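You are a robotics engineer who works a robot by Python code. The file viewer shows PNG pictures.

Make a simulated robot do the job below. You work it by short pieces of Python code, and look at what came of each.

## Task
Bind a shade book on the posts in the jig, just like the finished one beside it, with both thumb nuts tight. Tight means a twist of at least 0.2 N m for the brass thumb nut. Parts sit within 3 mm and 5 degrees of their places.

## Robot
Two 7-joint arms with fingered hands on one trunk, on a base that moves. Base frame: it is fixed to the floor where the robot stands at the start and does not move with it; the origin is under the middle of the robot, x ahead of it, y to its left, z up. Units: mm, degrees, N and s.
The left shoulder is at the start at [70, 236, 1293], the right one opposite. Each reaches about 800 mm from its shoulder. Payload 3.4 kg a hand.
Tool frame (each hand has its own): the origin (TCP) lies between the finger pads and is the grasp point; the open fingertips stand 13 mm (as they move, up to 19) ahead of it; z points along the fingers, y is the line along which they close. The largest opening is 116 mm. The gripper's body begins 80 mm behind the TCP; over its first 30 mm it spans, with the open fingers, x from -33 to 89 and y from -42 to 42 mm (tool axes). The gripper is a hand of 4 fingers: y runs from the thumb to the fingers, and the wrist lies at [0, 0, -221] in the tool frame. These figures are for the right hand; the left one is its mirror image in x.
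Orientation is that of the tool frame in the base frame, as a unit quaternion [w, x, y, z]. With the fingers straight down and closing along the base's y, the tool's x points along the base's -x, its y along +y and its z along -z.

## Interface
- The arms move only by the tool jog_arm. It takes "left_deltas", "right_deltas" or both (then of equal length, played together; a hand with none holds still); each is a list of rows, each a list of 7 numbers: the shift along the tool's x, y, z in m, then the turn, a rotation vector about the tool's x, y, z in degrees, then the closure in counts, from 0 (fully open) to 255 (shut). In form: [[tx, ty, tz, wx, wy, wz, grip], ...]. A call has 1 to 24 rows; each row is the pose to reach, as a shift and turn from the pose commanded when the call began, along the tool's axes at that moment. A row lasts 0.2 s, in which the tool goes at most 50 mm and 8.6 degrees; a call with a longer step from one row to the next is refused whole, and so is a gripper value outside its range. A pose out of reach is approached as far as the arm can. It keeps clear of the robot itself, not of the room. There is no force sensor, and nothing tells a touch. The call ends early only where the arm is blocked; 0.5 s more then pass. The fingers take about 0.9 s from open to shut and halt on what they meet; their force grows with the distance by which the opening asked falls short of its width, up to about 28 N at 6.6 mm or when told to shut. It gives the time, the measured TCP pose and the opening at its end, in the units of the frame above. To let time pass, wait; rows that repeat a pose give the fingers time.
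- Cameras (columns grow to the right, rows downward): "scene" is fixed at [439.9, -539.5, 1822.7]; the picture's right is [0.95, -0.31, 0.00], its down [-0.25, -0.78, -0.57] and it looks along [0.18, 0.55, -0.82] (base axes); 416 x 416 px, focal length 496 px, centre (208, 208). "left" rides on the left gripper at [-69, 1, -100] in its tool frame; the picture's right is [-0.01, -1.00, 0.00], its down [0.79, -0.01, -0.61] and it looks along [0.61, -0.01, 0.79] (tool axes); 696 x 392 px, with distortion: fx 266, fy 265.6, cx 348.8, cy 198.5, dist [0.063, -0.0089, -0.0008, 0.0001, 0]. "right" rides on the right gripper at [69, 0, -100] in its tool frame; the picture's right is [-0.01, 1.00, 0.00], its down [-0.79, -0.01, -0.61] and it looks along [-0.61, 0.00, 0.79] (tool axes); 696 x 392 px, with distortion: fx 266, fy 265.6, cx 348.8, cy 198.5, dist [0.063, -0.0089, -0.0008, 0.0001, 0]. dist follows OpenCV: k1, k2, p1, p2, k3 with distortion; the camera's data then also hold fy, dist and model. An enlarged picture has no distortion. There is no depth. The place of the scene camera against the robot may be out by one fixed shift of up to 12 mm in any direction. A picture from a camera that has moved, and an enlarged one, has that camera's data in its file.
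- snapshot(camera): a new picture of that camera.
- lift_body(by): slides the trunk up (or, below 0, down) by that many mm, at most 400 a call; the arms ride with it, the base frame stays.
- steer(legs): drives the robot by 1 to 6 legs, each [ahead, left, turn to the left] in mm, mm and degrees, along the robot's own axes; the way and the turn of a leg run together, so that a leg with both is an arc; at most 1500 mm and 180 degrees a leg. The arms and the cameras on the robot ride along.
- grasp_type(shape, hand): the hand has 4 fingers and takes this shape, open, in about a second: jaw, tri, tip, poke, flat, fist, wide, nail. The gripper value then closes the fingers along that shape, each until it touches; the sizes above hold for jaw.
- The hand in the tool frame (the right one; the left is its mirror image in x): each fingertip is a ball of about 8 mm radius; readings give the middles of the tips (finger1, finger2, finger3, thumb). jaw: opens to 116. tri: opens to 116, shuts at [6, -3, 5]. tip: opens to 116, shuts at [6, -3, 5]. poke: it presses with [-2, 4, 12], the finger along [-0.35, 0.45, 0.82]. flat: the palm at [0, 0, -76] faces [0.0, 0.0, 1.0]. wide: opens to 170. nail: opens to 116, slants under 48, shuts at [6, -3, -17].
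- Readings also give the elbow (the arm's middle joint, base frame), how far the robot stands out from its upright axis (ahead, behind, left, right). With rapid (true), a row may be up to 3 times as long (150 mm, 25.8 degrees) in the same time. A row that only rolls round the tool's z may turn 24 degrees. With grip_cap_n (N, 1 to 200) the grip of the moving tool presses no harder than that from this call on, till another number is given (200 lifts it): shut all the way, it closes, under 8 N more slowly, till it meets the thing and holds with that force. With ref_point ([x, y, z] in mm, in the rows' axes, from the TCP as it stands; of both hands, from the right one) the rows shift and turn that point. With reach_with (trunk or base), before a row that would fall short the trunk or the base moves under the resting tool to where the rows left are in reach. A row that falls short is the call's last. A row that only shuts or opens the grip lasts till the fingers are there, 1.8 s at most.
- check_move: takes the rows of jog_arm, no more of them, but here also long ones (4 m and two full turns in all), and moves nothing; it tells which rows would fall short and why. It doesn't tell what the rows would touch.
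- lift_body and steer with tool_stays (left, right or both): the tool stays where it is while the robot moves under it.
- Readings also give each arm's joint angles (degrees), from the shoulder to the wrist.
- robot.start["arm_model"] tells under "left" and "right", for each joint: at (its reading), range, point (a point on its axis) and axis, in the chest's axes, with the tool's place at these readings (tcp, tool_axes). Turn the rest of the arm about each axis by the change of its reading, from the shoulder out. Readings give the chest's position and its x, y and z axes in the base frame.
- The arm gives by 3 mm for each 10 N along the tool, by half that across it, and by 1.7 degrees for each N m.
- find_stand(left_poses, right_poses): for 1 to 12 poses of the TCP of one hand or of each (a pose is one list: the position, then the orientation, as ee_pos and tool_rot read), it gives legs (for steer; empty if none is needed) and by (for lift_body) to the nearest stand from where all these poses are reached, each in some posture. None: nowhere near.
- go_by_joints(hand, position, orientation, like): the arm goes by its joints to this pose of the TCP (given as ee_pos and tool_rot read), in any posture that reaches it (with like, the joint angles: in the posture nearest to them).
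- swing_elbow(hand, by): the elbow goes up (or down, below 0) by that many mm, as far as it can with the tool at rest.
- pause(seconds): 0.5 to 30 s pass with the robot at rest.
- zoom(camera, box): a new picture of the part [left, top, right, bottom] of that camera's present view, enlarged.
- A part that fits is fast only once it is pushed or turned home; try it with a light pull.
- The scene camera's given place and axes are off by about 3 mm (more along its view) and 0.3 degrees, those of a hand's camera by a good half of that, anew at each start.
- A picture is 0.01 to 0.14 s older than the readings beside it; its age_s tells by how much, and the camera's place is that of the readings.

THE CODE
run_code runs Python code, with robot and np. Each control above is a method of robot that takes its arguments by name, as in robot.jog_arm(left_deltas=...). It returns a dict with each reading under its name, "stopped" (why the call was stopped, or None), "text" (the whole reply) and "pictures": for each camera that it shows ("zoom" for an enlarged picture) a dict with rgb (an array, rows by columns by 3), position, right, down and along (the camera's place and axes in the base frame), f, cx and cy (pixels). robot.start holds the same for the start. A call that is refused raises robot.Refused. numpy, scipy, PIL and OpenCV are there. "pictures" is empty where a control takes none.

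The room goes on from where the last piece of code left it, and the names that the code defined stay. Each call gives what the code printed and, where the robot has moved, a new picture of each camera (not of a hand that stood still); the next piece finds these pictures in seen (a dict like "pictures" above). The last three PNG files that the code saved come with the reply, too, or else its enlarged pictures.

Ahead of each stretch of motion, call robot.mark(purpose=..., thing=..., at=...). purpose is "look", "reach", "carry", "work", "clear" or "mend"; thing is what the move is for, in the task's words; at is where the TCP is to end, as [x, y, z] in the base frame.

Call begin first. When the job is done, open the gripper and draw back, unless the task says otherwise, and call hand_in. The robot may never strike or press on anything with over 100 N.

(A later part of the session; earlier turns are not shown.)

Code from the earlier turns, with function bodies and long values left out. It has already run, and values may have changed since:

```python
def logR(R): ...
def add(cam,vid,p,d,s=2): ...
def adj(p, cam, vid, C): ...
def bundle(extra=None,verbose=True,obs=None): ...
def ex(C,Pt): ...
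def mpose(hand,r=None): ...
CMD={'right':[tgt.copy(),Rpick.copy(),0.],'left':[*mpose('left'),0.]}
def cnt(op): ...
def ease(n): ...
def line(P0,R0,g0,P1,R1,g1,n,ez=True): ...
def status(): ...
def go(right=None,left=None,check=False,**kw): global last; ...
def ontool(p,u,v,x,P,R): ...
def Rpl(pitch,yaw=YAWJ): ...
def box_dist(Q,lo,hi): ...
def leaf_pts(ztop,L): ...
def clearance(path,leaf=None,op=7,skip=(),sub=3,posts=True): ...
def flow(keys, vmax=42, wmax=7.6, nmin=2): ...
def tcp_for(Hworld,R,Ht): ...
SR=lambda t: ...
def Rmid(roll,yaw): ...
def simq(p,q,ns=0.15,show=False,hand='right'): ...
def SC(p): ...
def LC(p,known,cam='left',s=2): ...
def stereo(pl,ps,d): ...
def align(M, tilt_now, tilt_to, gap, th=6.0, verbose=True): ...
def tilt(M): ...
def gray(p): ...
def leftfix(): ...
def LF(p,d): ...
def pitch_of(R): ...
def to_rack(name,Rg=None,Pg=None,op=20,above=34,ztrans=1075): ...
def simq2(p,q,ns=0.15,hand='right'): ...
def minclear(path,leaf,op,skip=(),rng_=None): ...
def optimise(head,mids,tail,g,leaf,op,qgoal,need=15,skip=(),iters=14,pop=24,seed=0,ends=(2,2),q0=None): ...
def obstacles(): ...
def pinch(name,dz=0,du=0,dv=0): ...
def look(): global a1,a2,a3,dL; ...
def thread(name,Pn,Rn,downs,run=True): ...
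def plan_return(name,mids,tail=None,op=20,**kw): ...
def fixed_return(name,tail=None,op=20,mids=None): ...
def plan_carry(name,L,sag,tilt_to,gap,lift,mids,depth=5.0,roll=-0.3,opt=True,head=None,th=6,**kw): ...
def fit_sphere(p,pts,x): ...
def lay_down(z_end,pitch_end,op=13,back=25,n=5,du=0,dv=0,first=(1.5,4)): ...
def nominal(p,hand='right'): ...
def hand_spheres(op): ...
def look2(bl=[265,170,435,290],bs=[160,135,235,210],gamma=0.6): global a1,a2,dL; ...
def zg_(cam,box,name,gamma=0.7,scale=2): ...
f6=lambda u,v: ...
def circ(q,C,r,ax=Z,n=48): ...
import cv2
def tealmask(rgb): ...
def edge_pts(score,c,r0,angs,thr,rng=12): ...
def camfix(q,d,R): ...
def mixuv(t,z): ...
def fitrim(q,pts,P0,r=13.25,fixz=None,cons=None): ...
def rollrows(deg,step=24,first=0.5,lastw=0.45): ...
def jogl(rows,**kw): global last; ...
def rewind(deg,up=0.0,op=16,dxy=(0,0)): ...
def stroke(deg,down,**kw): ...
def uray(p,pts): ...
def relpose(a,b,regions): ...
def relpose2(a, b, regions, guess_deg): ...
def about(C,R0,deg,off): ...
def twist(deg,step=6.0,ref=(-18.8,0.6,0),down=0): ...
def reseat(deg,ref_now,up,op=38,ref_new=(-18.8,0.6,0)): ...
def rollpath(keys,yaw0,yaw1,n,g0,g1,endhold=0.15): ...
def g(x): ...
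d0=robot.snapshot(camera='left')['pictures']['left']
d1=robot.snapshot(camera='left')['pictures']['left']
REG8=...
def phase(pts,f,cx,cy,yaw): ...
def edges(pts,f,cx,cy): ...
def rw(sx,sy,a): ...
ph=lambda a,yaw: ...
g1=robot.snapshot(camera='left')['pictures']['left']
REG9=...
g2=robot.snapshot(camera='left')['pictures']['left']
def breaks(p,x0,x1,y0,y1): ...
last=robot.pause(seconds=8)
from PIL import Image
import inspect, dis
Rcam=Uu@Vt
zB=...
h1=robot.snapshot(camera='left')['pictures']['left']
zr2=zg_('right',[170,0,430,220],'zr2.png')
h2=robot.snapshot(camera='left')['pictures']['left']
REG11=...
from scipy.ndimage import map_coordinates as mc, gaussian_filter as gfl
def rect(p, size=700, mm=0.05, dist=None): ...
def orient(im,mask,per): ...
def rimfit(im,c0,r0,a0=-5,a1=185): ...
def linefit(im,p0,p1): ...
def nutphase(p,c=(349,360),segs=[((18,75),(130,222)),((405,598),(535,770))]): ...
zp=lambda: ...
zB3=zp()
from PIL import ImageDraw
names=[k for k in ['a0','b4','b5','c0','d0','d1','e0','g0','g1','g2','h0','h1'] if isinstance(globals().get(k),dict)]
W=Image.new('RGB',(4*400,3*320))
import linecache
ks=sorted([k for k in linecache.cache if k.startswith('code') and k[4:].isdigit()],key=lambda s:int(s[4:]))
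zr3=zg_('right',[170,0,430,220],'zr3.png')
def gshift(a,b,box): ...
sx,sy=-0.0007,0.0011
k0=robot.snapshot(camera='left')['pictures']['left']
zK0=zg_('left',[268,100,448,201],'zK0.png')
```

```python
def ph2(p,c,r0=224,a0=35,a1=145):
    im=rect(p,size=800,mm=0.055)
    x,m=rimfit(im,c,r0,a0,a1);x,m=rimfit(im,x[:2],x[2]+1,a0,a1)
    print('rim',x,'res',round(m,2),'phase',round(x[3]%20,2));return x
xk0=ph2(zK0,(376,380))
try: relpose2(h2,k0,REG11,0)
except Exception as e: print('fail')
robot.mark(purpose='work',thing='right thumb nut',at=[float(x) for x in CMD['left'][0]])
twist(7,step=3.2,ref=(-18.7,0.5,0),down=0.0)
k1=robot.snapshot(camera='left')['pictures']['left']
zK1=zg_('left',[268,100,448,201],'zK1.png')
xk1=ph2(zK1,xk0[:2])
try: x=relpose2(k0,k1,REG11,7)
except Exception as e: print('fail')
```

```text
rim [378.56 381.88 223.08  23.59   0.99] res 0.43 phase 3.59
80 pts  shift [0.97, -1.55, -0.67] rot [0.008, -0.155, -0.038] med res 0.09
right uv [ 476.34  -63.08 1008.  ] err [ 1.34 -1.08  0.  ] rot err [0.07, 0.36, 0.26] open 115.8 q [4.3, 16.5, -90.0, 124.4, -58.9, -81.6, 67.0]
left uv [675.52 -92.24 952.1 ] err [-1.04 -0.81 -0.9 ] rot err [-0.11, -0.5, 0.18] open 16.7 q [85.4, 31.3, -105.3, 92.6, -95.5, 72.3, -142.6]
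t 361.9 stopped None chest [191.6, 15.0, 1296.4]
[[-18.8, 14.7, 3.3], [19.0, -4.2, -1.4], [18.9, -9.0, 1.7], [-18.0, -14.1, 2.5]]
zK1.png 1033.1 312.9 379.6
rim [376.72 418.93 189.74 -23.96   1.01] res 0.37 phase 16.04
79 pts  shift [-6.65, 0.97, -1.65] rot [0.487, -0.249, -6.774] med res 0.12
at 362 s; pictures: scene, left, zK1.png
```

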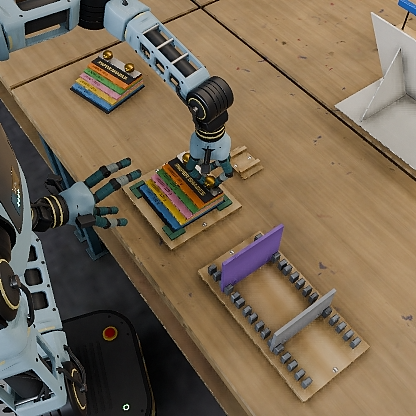

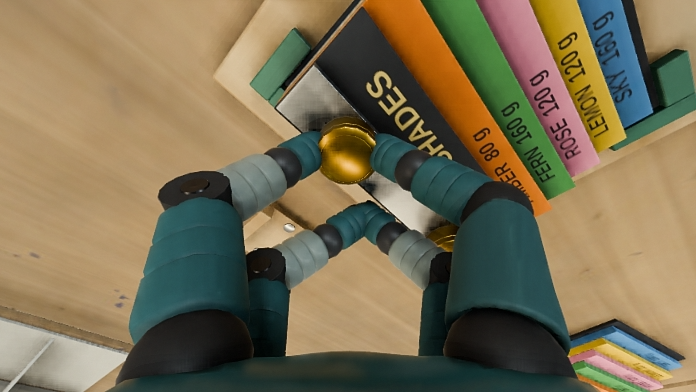

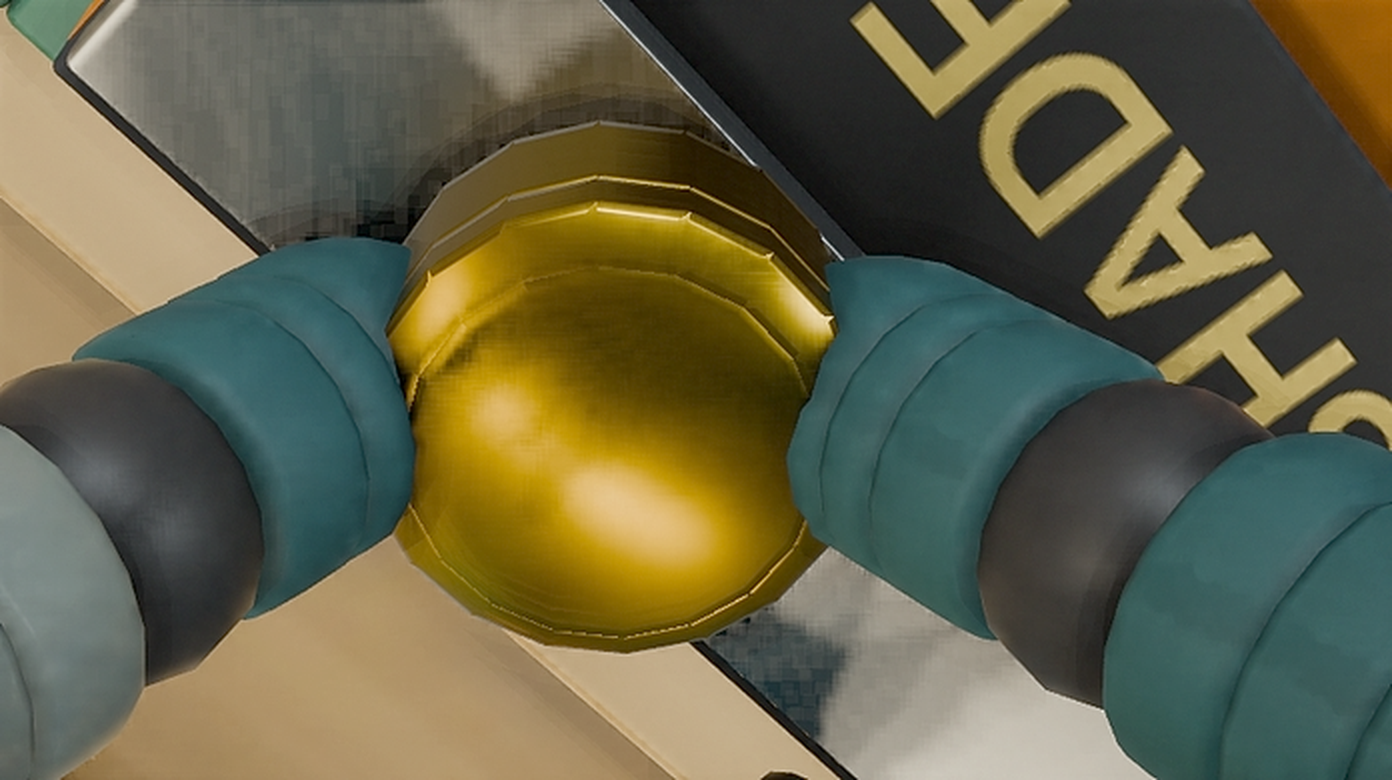

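```python
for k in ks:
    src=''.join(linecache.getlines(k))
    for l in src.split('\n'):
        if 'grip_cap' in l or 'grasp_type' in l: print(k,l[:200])
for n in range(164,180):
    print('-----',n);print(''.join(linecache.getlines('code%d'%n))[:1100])
for nm,pts in [('zB2',[(369,263),(430,203),(517,165),(609,160),(698,184),(770,237),(818,310)]),('zK0',[(394,293),(455,233),(540,192),(632,185),(722,205),(797,256),(848,324)]),('zK1',[(388,331),(430,272),(503,227),(597,204),(690,214),(770,255),(833,318)])]:
    a,w=edges(pts,zB['f'],zB['cx'],zB['cy']);print(nm,a,w,'phase',np.degrees(np.angle((w*np.exp(1j*np.radians(a*18))).sum()))/18)
print(last['text'])
```

```text
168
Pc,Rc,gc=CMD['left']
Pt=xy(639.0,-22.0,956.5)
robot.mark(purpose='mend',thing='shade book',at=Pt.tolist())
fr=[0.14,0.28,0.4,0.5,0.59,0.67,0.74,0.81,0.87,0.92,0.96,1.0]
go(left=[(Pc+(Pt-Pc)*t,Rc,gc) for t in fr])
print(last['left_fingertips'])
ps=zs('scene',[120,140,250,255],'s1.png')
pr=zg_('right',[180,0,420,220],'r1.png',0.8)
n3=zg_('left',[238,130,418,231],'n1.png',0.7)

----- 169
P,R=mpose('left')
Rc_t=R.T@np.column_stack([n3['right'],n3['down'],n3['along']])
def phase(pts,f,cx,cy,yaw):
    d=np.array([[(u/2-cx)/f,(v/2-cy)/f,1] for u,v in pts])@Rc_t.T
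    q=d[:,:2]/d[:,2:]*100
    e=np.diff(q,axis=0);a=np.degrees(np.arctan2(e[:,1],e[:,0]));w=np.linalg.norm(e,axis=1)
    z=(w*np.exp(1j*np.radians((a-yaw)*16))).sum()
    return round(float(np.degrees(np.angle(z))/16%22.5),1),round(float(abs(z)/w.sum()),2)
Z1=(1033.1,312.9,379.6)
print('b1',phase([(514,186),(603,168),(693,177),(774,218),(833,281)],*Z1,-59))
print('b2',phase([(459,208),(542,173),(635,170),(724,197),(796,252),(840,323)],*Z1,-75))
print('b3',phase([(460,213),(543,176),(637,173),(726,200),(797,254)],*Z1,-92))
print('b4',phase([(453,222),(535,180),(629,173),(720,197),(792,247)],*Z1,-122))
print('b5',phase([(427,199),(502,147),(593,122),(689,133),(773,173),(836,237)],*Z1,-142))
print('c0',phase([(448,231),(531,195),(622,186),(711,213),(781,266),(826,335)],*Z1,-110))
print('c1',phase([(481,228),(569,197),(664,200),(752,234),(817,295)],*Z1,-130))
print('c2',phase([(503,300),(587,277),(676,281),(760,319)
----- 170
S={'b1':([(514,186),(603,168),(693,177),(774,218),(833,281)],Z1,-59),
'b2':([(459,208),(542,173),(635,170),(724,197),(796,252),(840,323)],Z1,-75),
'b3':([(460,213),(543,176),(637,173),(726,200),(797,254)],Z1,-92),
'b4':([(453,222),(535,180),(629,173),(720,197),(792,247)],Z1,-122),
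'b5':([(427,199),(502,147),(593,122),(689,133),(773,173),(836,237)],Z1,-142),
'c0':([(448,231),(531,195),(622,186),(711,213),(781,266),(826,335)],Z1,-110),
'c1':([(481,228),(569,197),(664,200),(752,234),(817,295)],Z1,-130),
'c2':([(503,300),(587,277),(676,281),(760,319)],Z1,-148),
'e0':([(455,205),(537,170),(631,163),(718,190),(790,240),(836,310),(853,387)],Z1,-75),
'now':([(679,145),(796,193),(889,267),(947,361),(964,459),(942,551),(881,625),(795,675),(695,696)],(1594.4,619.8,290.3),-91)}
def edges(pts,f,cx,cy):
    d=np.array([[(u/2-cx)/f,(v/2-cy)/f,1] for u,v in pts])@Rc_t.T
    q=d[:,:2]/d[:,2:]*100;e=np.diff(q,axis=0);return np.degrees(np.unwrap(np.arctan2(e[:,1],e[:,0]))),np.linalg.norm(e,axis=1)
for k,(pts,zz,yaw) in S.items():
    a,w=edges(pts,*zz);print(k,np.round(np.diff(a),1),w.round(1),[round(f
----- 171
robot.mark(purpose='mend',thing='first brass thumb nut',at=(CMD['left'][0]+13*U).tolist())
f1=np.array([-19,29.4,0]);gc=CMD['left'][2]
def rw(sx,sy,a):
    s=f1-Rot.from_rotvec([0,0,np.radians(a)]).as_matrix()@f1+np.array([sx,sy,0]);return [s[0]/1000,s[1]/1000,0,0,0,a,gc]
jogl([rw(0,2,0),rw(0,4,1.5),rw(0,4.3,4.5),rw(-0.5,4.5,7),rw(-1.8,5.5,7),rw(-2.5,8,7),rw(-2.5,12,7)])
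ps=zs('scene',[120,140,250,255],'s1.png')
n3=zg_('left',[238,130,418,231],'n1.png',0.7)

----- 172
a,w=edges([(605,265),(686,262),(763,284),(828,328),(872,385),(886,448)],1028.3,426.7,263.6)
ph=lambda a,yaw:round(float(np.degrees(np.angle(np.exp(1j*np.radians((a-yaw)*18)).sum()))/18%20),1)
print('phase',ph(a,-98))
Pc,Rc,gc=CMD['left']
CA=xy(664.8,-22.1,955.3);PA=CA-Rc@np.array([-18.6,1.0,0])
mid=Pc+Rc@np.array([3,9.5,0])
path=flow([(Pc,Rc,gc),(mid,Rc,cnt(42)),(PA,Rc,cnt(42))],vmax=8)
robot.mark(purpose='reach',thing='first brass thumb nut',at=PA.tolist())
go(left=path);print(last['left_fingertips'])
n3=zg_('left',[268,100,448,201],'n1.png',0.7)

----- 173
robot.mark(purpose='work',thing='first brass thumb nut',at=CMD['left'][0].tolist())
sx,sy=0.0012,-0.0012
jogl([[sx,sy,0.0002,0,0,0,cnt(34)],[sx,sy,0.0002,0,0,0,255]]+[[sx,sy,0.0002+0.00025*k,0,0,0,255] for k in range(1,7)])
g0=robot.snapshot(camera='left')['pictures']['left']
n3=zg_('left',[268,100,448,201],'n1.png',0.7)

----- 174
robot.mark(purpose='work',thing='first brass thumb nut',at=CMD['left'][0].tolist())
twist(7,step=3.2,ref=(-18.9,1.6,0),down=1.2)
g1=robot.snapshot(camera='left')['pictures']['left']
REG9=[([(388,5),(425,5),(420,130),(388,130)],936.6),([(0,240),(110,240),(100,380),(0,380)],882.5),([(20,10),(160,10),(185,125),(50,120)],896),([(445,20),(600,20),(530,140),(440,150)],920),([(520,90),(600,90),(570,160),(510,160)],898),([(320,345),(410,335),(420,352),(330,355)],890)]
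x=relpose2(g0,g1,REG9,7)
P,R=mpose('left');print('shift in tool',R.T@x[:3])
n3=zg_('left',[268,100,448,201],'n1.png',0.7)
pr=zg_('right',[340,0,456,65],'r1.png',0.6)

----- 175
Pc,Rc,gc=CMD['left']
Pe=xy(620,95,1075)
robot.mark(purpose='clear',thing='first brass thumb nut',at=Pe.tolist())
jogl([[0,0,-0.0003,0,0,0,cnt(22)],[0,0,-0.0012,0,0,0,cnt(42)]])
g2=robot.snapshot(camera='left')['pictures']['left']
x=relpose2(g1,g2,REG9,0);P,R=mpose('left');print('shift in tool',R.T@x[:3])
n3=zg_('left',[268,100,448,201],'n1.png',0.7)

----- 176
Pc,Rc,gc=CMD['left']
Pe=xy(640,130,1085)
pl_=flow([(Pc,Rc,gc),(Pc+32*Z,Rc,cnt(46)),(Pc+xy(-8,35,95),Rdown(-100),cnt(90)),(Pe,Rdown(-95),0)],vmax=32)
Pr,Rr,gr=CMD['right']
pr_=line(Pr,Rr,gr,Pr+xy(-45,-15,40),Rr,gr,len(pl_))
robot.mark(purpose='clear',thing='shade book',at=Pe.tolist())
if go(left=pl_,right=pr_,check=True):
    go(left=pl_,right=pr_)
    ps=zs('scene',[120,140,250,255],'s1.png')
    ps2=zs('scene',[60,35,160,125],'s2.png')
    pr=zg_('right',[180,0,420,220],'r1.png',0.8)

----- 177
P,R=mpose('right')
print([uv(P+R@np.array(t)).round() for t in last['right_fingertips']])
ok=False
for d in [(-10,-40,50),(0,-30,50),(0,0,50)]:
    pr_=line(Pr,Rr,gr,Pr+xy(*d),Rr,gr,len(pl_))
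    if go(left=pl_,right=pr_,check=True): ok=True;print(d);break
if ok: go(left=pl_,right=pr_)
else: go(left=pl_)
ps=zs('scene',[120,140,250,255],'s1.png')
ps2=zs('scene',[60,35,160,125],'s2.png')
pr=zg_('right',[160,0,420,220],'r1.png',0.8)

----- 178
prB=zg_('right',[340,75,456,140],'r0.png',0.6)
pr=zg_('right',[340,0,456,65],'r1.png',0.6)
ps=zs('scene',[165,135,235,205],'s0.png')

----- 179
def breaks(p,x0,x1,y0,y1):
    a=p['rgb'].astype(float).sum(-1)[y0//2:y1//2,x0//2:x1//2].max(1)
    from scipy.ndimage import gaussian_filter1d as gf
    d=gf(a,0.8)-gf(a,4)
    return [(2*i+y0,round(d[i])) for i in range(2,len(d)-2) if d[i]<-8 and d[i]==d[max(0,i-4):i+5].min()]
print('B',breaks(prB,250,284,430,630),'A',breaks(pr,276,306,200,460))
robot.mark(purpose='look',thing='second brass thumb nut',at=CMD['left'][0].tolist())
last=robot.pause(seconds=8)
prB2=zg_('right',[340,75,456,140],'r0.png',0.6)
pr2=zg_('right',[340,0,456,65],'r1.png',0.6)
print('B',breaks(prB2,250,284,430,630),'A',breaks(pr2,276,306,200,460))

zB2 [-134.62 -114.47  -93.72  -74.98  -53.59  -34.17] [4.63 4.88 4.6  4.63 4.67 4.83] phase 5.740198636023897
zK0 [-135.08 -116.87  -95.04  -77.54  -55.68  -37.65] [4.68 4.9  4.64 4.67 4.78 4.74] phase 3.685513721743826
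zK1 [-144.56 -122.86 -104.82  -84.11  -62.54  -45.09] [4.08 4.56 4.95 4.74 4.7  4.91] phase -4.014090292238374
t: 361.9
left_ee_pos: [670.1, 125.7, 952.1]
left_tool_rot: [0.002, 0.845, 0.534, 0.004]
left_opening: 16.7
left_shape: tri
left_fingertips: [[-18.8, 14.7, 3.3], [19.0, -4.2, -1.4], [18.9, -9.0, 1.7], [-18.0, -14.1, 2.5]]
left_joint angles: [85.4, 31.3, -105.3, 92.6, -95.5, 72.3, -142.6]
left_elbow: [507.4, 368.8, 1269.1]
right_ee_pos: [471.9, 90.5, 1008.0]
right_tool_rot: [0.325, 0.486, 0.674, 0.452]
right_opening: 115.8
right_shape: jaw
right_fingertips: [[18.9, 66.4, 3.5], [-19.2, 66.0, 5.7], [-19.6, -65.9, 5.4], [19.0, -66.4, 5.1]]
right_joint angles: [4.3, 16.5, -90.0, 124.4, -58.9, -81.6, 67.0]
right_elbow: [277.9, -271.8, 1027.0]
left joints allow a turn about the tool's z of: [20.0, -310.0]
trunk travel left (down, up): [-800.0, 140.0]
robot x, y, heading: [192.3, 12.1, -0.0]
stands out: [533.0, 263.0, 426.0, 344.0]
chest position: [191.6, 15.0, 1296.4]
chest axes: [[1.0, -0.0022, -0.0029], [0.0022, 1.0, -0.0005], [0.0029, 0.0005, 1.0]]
at 362 s; pictures: none, as the robot has not moved
```

```python
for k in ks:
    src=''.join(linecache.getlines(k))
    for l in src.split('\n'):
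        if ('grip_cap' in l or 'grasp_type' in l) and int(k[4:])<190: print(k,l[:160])
k1b=robot.snapshot(camera='left')['pictures']['left']
REG12=[([(325,55),(360,30),(400,70),(440,135),(385,120)],936.6),([(0,170),(110,170),(110,290),(0,290)],882.5),([(235,55),(300,20),(315,45),(270,105),(285,130),(225,85)],898),([(440,10),(600,10),(640,110),(560,180),(490,150)],920),([(640,50),(690,40),(690,125),(610,160)],898),([(0,295),(105,320),(105,385),(0,385)],890)]
try: relpose2(k1,k1b,REG12,0)
except Exception as e: print('fail')
last=robot.pause(seconds=2);status();print(last['left_fingertips'])
k2=robot.snapshot(camera='left')['pictures']['left']
try: relpose2(k1,k2,REG12,0)
except Exception as e: print('fail')
zK2=zg_('left',[268,100,448,201],'zK2.png')
zr4=zg_('right',[310,75,420,150],'zr4.png')
```

```text
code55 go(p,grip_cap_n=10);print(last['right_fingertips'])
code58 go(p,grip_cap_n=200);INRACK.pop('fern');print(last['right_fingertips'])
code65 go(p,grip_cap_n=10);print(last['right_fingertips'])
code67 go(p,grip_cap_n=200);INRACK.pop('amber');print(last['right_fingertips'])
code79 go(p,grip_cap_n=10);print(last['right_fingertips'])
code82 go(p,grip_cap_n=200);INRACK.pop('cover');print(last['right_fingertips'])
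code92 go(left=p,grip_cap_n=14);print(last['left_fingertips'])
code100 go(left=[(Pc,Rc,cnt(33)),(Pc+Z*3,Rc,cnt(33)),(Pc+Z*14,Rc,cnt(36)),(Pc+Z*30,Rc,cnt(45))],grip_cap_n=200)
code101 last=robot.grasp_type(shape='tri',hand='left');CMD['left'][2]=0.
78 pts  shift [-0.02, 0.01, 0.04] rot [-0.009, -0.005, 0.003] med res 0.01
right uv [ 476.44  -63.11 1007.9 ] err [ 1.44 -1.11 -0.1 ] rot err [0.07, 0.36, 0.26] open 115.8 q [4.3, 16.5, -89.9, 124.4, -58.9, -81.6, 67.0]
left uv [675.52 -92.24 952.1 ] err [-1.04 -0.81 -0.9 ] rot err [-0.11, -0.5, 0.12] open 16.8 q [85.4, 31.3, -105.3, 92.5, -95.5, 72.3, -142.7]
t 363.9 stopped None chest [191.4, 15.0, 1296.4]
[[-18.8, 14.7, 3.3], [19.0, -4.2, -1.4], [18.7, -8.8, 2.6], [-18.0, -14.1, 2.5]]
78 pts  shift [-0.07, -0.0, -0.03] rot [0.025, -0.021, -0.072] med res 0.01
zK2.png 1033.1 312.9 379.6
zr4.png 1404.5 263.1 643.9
at 364 s; pictures: scene, zK2.png, zr4.png
```

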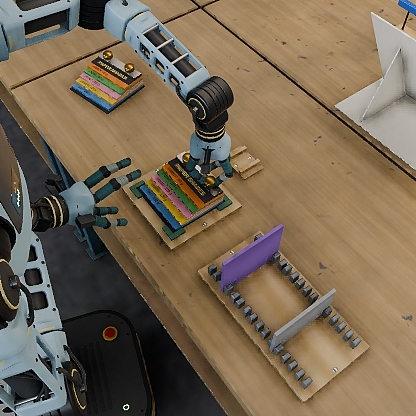

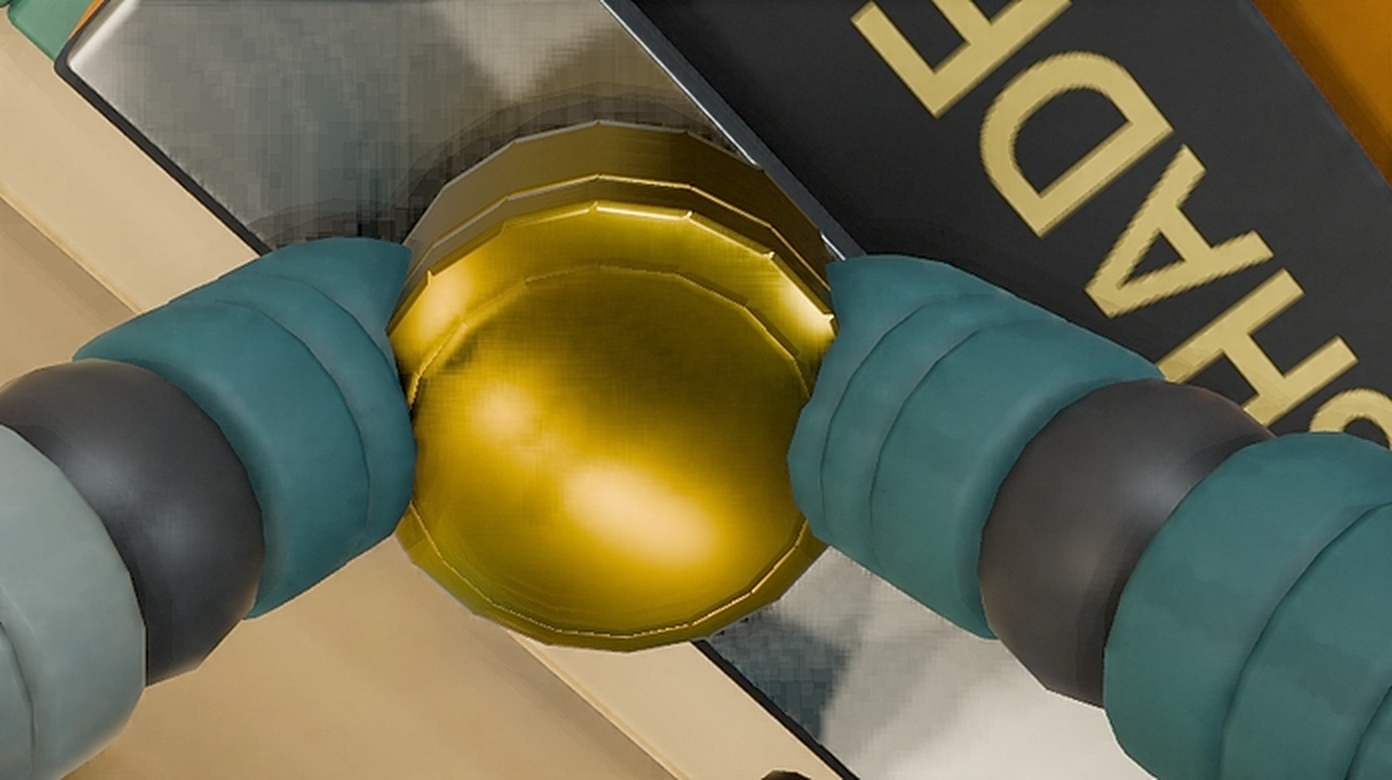

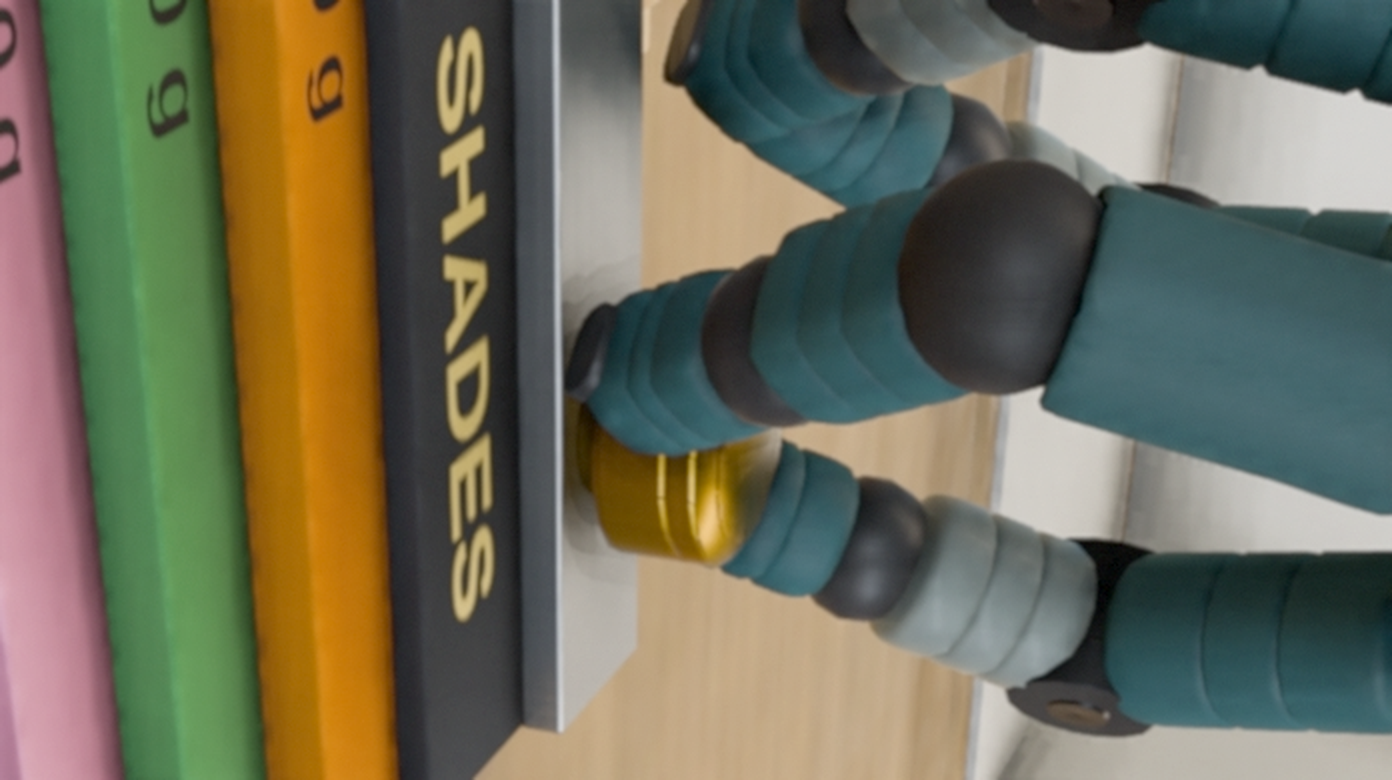

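```python
pics={}
for k,v in list(globals().items()):
    if isinstance(v,dict) and 'rgb' in v and not k.startswith('_'):
        pics[k]=v
    elif isinstance(v,dict) and isinstance(v.get('pictures'),dict):
        for c,pp in v['pictures'].items(): pics[k+'.'+c]=pp
sel=[k for k,v in pics.items() if v['rgb'].shape[1]==696 and not k.startswith(('z','k','h0','h1','h2','last'))]
print(sel)
n=len(sel);cols=5;rows_=(n+cols-1)//cols
W=Image.new('RGB',(cols*348,rows_*196))
for i,k in enumerate(sel):
    im=Image.fromarray(pics[k]['rgb']).resize((348,196),Image.LANCZOS);ImageDraw.Draw(im).text((5,5),k,fill=(255,0,0));W.paste(im,((i%cols)*348,(i//cols)*196))
W.save('all.png')
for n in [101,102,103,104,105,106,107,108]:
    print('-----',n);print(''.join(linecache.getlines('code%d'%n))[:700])
```

```text
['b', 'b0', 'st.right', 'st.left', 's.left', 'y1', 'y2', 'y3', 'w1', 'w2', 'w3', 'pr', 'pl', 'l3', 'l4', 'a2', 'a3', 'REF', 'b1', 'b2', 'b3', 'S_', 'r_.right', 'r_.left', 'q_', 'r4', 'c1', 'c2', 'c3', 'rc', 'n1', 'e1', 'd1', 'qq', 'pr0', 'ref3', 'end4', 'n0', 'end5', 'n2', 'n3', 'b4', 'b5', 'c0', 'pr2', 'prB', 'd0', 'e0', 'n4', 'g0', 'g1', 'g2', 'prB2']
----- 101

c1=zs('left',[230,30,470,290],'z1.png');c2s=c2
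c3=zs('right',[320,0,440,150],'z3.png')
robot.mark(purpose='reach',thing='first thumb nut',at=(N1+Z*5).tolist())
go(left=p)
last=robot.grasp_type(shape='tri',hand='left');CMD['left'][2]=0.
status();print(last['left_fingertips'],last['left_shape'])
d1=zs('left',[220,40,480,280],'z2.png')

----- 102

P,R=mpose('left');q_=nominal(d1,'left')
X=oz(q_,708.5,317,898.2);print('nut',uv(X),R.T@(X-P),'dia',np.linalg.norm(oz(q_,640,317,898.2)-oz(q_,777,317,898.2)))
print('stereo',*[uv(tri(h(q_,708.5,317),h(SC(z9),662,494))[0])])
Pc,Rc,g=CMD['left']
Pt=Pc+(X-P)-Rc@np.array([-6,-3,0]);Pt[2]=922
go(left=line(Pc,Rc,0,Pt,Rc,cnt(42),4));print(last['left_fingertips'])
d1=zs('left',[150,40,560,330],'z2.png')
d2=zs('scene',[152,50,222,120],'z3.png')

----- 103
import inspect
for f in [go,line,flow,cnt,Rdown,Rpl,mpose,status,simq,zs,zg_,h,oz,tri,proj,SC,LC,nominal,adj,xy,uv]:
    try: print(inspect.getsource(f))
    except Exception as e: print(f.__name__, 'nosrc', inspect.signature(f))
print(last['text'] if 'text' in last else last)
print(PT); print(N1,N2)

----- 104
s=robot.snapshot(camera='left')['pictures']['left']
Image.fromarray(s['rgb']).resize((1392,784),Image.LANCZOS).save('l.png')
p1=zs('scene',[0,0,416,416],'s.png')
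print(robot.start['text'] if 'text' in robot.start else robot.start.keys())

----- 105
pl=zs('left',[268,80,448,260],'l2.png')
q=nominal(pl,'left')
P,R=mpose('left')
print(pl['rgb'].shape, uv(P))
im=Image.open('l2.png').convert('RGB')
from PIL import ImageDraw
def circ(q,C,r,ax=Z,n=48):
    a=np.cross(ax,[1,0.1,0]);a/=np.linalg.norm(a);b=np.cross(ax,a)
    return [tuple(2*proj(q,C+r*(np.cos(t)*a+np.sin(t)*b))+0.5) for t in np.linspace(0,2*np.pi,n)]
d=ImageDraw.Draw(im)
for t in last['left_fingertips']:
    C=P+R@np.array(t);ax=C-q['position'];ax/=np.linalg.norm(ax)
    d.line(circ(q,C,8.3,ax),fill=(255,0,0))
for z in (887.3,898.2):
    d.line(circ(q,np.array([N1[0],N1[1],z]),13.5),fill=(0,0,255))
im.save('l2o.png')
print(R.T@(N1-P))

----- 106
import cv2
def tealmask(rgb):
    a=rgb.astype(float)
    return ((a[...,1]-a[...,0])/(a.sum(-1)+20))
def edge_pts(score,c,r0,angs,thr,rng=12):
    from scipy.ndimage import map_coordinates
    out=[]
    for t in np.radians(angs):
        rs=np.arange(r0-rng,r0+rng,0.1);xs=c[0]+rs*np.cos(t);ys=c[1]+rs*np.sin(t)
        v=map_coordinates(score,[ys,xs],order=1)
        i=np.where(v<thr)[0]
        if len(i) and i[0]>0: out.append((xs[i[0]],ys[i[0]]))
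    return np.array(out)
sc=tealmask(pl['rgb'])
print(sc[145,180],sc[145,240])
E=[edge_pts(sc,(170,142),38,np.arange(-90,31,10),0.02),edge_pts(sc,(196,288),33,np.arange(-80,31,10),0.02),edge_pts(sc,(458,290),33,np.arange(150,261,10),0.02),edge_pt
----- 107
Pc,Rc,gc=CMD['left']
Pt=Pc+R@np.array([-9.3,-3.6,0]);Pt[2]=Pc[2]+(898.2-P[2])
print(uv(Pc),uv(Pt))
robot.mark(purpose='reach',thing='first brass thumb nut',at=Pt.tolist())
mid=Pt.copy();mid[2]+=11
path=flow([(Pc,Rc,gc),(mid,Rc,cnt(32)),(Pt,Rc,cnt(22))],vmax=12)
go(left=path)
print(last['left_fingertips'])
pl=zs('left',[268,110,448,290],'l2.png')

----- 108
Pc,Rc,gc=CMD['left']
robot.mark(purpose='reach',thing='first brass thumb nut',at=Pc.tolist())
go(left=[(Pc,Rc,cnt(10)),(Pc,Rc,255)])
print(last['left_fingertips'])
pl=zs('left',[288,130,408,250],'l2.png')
at 364 s; pictures: none, as the robot has not moved
```

```python
W.save('all.png')
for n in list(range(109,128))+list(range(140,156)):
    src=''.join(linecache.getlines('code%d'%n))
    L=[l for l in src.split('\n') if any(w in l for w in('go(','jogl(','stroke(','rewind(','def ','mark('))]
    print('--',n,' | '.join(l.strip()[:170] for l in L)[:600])
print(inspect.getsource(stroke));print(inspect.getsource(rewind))
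```

```text
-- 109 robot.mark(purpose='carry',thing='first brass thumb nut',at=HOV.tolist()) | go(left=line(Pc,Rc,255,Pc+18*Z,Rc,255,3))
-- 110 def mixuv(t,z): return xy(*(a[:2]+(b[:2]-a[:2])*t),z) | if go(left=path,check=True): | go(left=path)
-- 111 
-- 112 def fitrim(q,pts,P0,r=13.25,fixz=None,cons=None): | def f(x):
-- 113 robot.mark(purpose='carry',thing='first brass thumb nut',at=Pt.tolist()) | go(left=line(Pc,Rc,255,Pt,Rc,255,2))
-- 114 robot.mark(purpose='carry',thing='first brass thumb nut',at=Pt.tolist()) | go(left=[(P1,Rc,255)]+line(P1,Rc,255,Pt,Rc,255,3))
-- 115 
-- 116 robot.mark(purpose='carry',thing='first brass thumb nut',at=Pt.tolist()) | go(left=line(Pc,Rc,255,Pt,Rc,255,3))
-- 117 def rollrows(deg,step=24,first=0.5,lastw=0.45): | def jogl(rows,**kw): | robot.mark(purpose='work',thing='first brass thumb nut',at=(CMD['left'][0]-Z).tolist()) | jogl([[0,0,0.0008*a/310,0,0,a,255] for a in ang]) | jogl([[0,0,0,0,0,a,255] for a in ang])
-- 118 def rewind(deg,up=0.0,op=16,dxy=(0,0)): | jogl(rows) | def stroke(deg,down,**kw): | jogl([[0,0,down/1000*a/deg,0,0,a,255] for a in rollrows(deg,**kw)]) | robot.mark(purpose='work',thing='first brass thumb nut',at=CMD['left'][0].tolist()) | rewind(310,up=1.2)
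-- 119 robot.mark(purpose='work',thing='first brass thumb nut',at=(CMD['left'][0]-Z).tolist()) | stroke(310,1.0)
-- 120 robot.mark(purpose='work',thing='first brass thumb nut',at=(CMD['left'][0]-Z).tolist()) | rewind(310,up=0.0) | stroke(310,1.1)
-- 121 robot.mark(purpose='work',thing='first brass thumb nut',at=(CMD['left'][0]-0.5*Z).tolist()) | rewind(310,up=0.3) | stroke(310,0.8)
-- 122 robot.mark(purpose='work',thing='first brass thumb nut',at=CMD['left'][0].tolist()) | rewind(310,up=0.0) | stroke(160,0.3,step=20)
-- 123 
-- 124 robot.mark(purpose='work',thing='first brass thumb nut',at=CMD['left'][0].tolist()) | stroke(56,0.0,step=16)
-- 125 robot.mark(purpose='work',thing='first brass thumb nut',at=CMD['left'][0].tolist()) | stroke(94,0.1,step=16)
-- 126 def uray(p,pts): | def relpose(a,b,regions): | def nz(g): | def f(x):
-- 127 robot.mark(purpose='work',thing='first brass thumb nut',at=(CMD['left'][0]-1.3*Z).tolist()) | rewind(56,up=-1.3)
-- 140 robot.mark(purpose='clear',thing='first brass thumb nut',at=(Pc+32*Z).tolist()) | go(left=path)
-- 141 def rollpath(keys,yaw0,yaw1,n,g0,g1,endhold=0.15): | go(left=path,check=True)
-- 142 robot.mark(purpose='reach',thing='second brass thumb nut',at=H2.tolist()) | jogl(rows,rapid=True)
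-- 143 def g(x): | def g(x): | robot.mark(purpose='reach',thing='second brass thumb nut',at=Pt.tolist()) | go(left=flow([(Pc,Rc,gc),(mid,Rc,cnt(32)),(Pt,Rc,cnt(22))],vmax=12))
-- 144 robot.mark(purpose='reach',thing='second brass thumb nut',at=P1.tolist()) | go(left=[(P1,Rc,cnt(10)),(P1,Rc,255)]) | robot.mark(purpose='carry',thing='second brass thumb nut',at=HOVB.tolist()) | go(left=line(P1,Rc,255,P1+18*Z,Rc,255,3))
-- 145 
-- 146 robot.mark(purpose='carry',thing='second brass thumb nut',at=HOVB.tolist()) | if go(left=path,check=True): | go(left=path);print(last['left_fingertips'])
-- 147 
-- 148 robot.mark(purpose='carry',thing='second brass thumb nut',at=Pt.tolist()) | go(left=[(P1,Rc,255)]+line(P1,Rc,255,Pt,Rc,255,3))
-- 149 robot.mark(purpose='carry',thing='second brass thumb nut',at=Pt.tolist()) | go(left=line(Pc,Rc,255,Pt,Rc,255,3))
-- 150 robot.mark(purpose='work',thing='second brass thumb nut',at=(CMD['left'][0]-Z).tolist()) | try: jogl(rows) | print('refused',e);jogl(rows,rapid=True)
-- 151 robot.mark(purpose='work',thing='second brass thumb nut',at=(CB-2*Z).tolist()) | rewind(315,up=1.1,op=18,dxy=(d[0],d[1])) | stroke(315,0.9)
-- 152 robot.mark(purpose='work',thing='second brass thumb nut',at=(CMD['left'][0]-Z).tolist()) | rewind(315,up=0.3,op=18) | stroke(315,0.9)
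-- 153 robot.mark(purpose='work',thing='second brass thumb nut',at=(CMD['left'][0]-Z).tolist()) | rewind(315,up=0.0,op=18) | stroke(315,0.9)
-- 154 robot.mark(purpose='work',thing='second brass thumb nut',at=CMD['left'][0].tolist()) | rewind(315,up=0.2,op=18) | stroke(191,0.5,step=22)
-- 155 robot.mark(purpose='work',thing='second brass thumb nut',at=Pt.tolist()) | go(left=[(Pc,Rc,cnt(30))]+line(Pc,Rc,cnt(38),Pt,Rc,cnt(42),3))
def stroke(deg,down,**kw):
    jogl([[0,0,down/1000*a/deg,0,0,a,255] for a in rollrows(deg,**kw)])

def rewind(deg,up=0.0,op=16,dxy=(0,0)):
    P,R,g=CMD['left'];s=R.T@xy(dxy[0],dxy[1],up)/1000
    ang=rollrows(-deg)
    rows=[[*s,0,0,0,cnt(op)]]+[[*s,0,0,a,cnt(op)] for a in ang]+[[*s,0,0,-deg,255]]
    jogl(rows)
at 364 s; pictures: none, as the robot has not moved
```

```python
W.save('all2.png')
```

```text
at 364 s; pictures: none, as the robot has not moved
```

```python
print(W.size)
W.crop((0,0,W.width,196*6)).resize((1392,941),Image.LANCZOS).save('m1.png')
W.crop((0,196*6,W.width,W.height)).resize((1392,int((W.height-196*6)*0.8)),Image.LANCZOS).save('m2.png')
```

```text
(1740, 2156)
at 364 s; pictures: m1.png, m2.png
```

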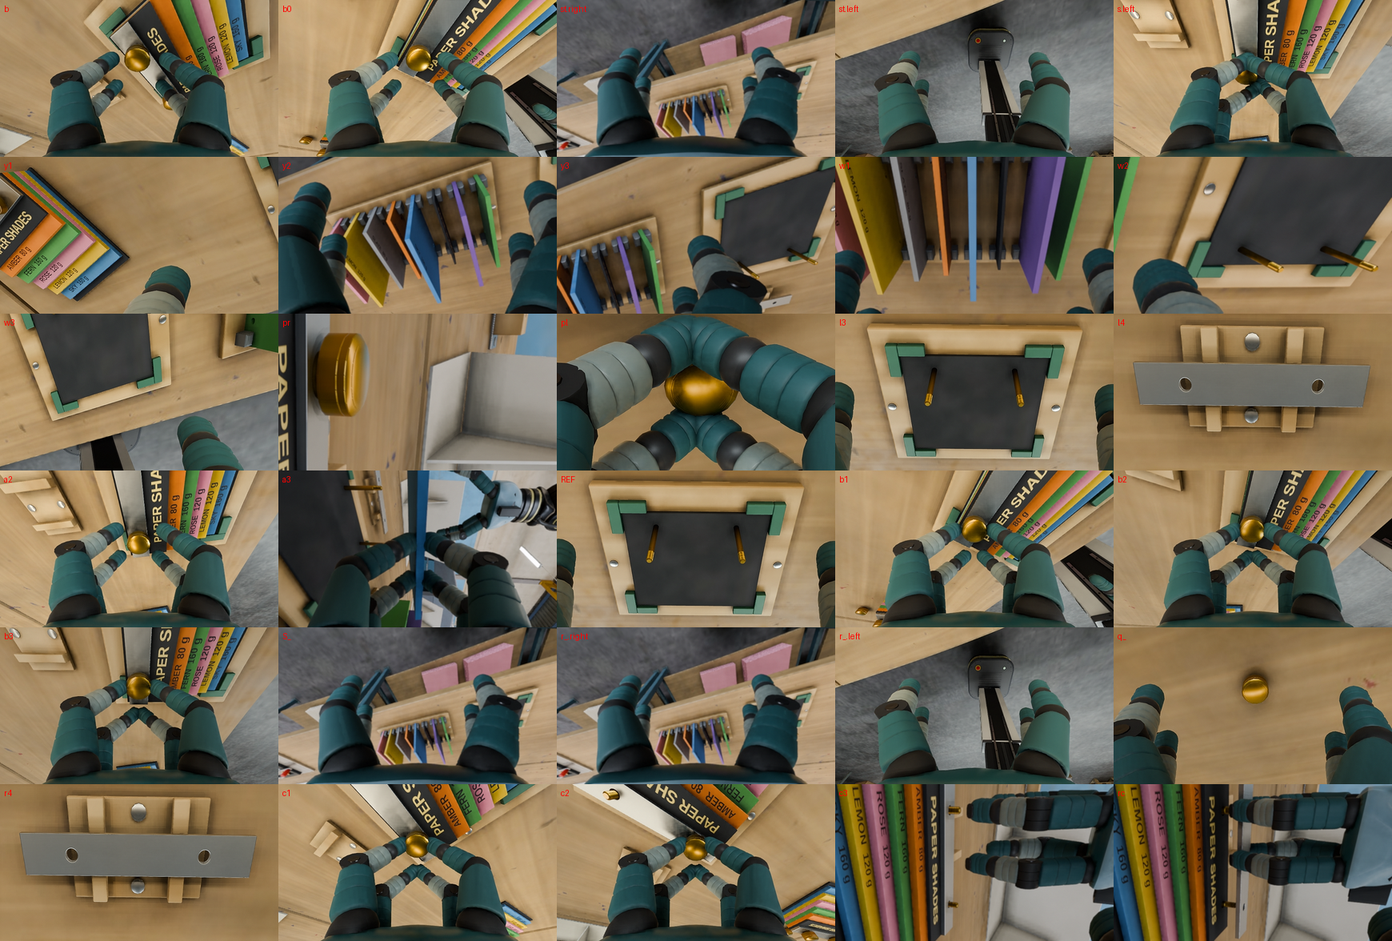

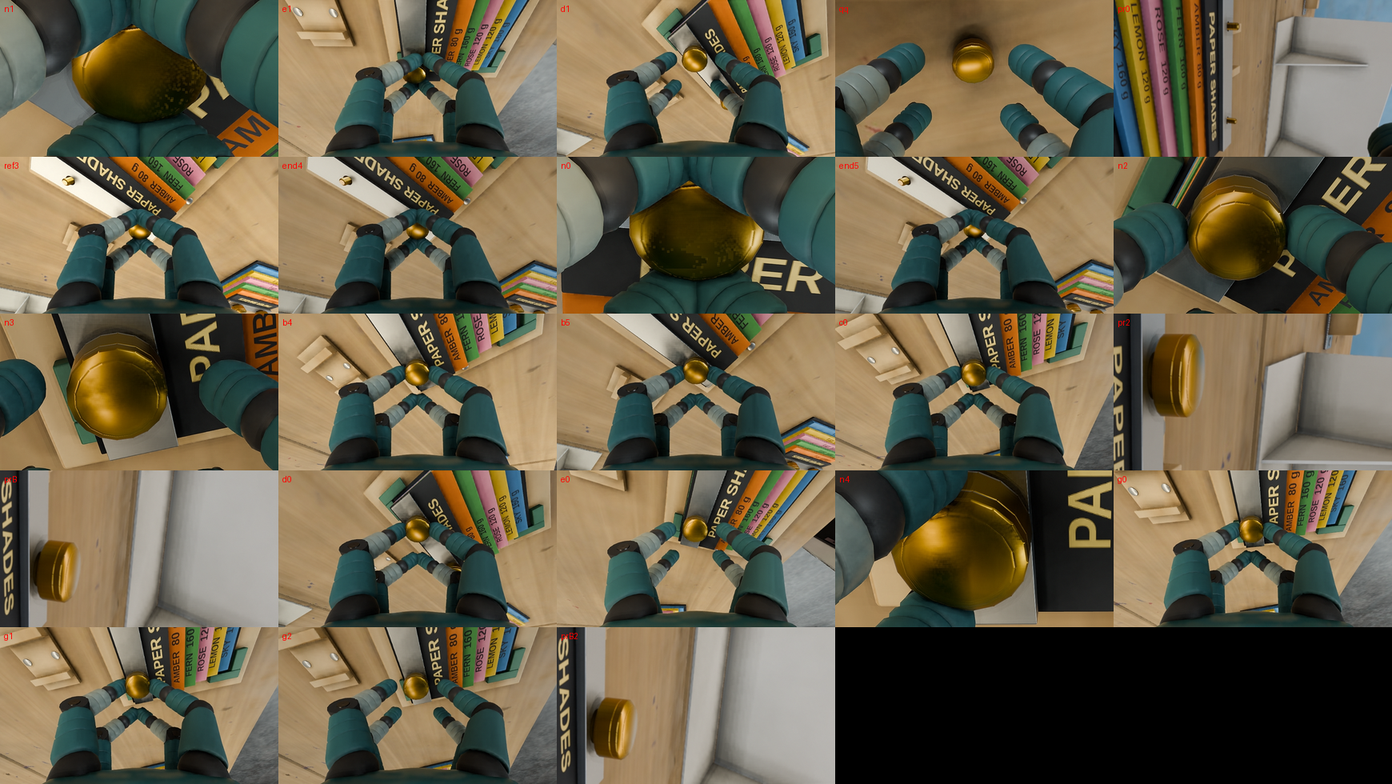

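```python
zr5=zg_('right',[170,0,430,220],'zr5.png')
for nm,b in [('jig block',(235,285,290,380)),('jig block2',(140,5,200,60)),('sky',(240,30,290,190)),('leaves',(290,20,390,190)),('front right corner',(285,290,345,335)),('cover',(400,20,432,150)),('nutA',(440,8,490,82))]:
    print(nm,gshift(zr3,zr5,b))
print(last['left_joint angles'])
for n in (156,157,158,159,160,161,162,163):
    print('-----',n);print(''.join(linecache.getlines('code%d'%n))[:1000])
```

```text
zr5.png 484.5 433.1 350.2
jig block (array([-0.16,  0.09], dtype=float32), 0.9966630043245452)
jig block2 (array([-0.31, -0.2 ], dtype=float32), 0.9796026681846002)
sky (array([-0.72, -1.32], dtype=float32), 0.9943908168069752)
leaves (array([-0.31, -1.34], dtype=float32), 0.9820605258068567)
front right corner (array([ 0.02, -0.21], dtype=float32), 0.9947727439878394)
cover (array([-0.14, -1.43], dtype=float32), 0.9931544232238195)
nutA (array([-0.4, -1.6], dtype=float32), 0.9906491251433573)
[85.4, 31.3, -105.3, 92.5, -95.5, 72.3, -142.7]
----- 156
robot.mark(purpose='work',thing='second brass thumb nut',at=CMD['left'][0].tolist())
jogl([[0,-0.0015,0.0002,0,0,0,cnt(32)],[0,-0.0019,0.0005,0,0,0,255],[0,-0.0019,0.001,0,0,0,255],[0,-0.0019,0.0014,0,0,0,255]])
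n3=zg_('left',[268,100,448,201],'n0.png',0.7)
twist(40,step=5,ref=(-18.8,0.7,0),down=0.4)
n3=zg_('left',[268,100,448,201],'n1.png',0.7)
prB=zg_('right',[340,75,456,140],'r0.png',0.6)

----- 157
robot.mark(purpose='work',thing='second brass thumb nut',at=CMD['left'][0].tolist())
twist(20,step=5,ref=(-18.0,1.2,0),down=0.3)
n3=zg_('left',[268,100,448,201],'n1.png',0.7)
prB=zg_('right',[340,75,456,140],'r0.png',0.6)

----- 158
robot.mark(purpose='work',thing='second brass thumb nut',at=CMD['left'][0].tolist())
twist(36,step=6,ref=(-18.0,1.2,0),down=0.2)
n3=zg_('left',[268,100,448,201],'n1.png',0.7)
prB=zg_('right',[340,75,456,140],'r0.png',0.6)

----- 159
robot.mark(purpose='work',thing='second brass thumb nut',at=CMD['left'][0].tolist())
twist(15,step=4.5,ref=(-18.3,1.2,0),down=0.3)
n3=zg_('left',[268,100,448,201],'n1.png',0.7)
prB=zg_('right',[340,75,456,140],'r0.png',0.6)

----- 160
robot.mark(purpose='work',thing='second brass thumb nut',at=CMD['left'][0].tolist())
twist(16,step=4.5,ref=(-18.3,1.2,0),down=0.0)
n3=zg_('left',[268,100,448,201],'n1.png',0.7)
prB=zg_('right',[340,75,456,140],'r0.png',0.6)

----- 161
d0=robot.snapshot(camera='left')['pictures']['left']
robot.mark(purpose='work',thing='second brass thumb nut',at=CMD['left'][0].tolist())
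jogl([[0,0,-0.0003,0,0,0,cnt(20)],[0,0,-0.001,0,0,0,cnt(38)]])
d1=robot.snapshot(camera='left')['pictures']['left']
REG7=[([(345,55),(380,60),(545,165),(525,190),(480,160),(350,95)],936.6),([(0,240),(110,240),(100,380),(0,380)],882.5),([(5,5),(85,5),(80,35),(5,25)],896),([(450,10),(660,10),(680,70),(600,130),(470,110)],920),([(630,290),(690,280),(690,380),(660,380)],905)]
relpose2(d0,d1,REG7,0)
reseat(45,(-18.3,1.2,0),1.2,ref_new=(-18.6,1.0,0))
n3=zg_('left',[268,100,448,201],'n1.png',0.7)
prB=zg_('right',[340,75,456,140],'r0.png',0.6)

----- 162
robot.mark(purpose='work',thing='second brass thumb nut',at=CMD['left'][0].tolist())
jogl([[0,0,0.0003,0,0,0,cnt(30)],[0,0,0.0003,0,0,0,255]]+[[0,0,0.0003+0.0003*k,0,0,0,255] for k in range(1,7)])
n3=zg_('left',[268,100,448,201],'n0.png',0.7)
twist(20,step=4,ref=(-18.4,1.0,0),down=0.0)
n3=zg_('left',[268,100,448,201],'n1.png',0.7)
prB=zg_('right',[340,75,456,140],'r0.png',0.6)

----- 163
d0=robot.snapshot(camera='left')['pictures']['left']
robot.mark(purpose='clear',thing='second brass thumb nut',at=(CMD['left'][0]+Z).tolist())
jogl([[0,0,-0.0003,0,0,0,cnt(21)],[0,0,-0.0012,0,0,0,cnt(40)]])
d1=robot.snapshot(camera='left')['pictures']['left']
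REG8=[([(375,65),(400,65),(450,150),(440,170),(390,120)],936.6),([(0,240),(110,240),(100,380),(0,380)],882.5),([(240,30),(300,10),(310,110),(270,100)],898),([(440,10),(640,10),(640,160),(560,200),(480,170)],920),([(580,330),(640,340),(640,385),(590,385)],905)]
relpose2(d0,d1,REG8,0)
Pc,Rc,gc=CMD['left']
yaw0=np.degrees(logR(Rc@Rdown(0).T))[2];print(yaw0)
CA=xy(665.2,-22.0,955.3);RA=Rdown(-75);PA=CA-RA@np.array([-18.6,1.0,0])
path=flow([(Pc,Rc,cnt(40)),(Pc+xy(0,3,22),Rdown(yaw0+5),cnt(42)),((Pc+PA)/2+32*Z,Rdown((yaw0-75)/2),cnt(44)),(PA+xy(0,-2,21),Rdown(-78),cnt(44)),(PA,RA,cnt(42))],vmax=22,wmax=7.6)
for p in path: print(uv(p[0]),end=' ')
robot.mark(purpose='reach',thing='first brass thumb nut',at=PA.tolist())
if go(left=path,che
at 364 s; pictures: zr5.png
```

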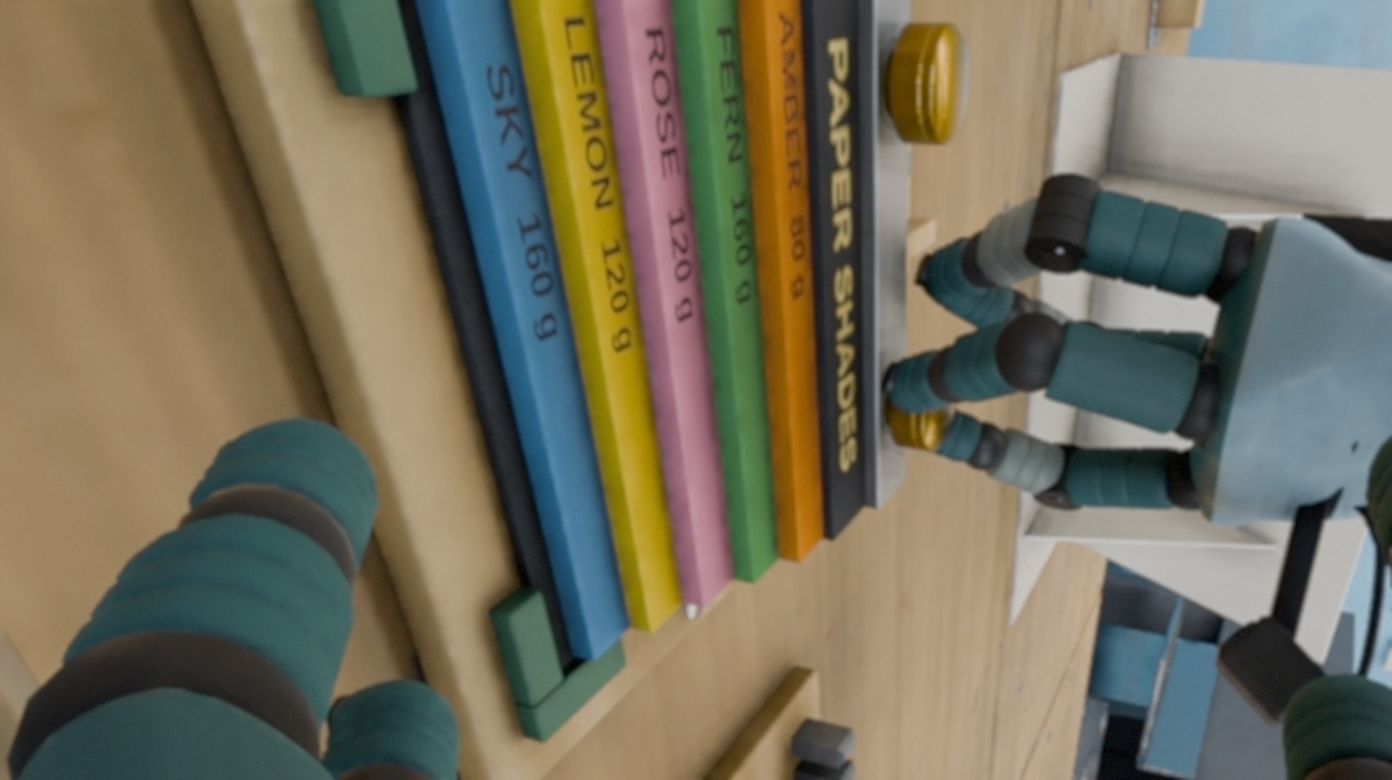

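```python
ims2=[rect(p,size=800,mm=0.055) for p in (zB3,zK0,zK1,zK2)]
M=np.vstack([np.hstack(ims2[:2]),np.hstack(ims2[2:])])
Image.fromarray((255*(M/255.)**0.7).astype(np.uint8)).resize((1400,1400),Image.LANCZOS).save('rect3.png')
import cv2
def ecc(a,b,mask,ang0,t0=(0,0)):
    A=np.log(cv2.cvtColor(a,cv2.COLOR_RGB2GRAY).astype(np.float32)+10);B=np.log(cv2.cvtColor(b,cv2.COLOR_RGB2GRAY).astype(np.float32)+10)
    return A,B
# strip/cover edge on the right, lettering: line fits
def edgeang(im,p0,p1,sgn):
    g=gfl(np.log(im.astype(float).sum(-1)+20),1.0);p0=np.array(p0,float);p1=np.array(p1,float)
    t=(p1-p0)/np.linalg.norm(p1-p0);n=np.array([t[1],-t[0]]);P=[]
    for s in np.linspace(0,1,80):
        q=p0+(p1-p0)*s;rr=np.arange(-12,12,0.25);v=mc(g,[q[1]+rr*n[1],q[0]+rr*n[0]],order=1);d=sgn*np.gradient(gfl(v,3));P.append(q+n*rr[d.argmax()])
    return np.array(P)
```

```text
at 364 s; pictures: rect3.png
```

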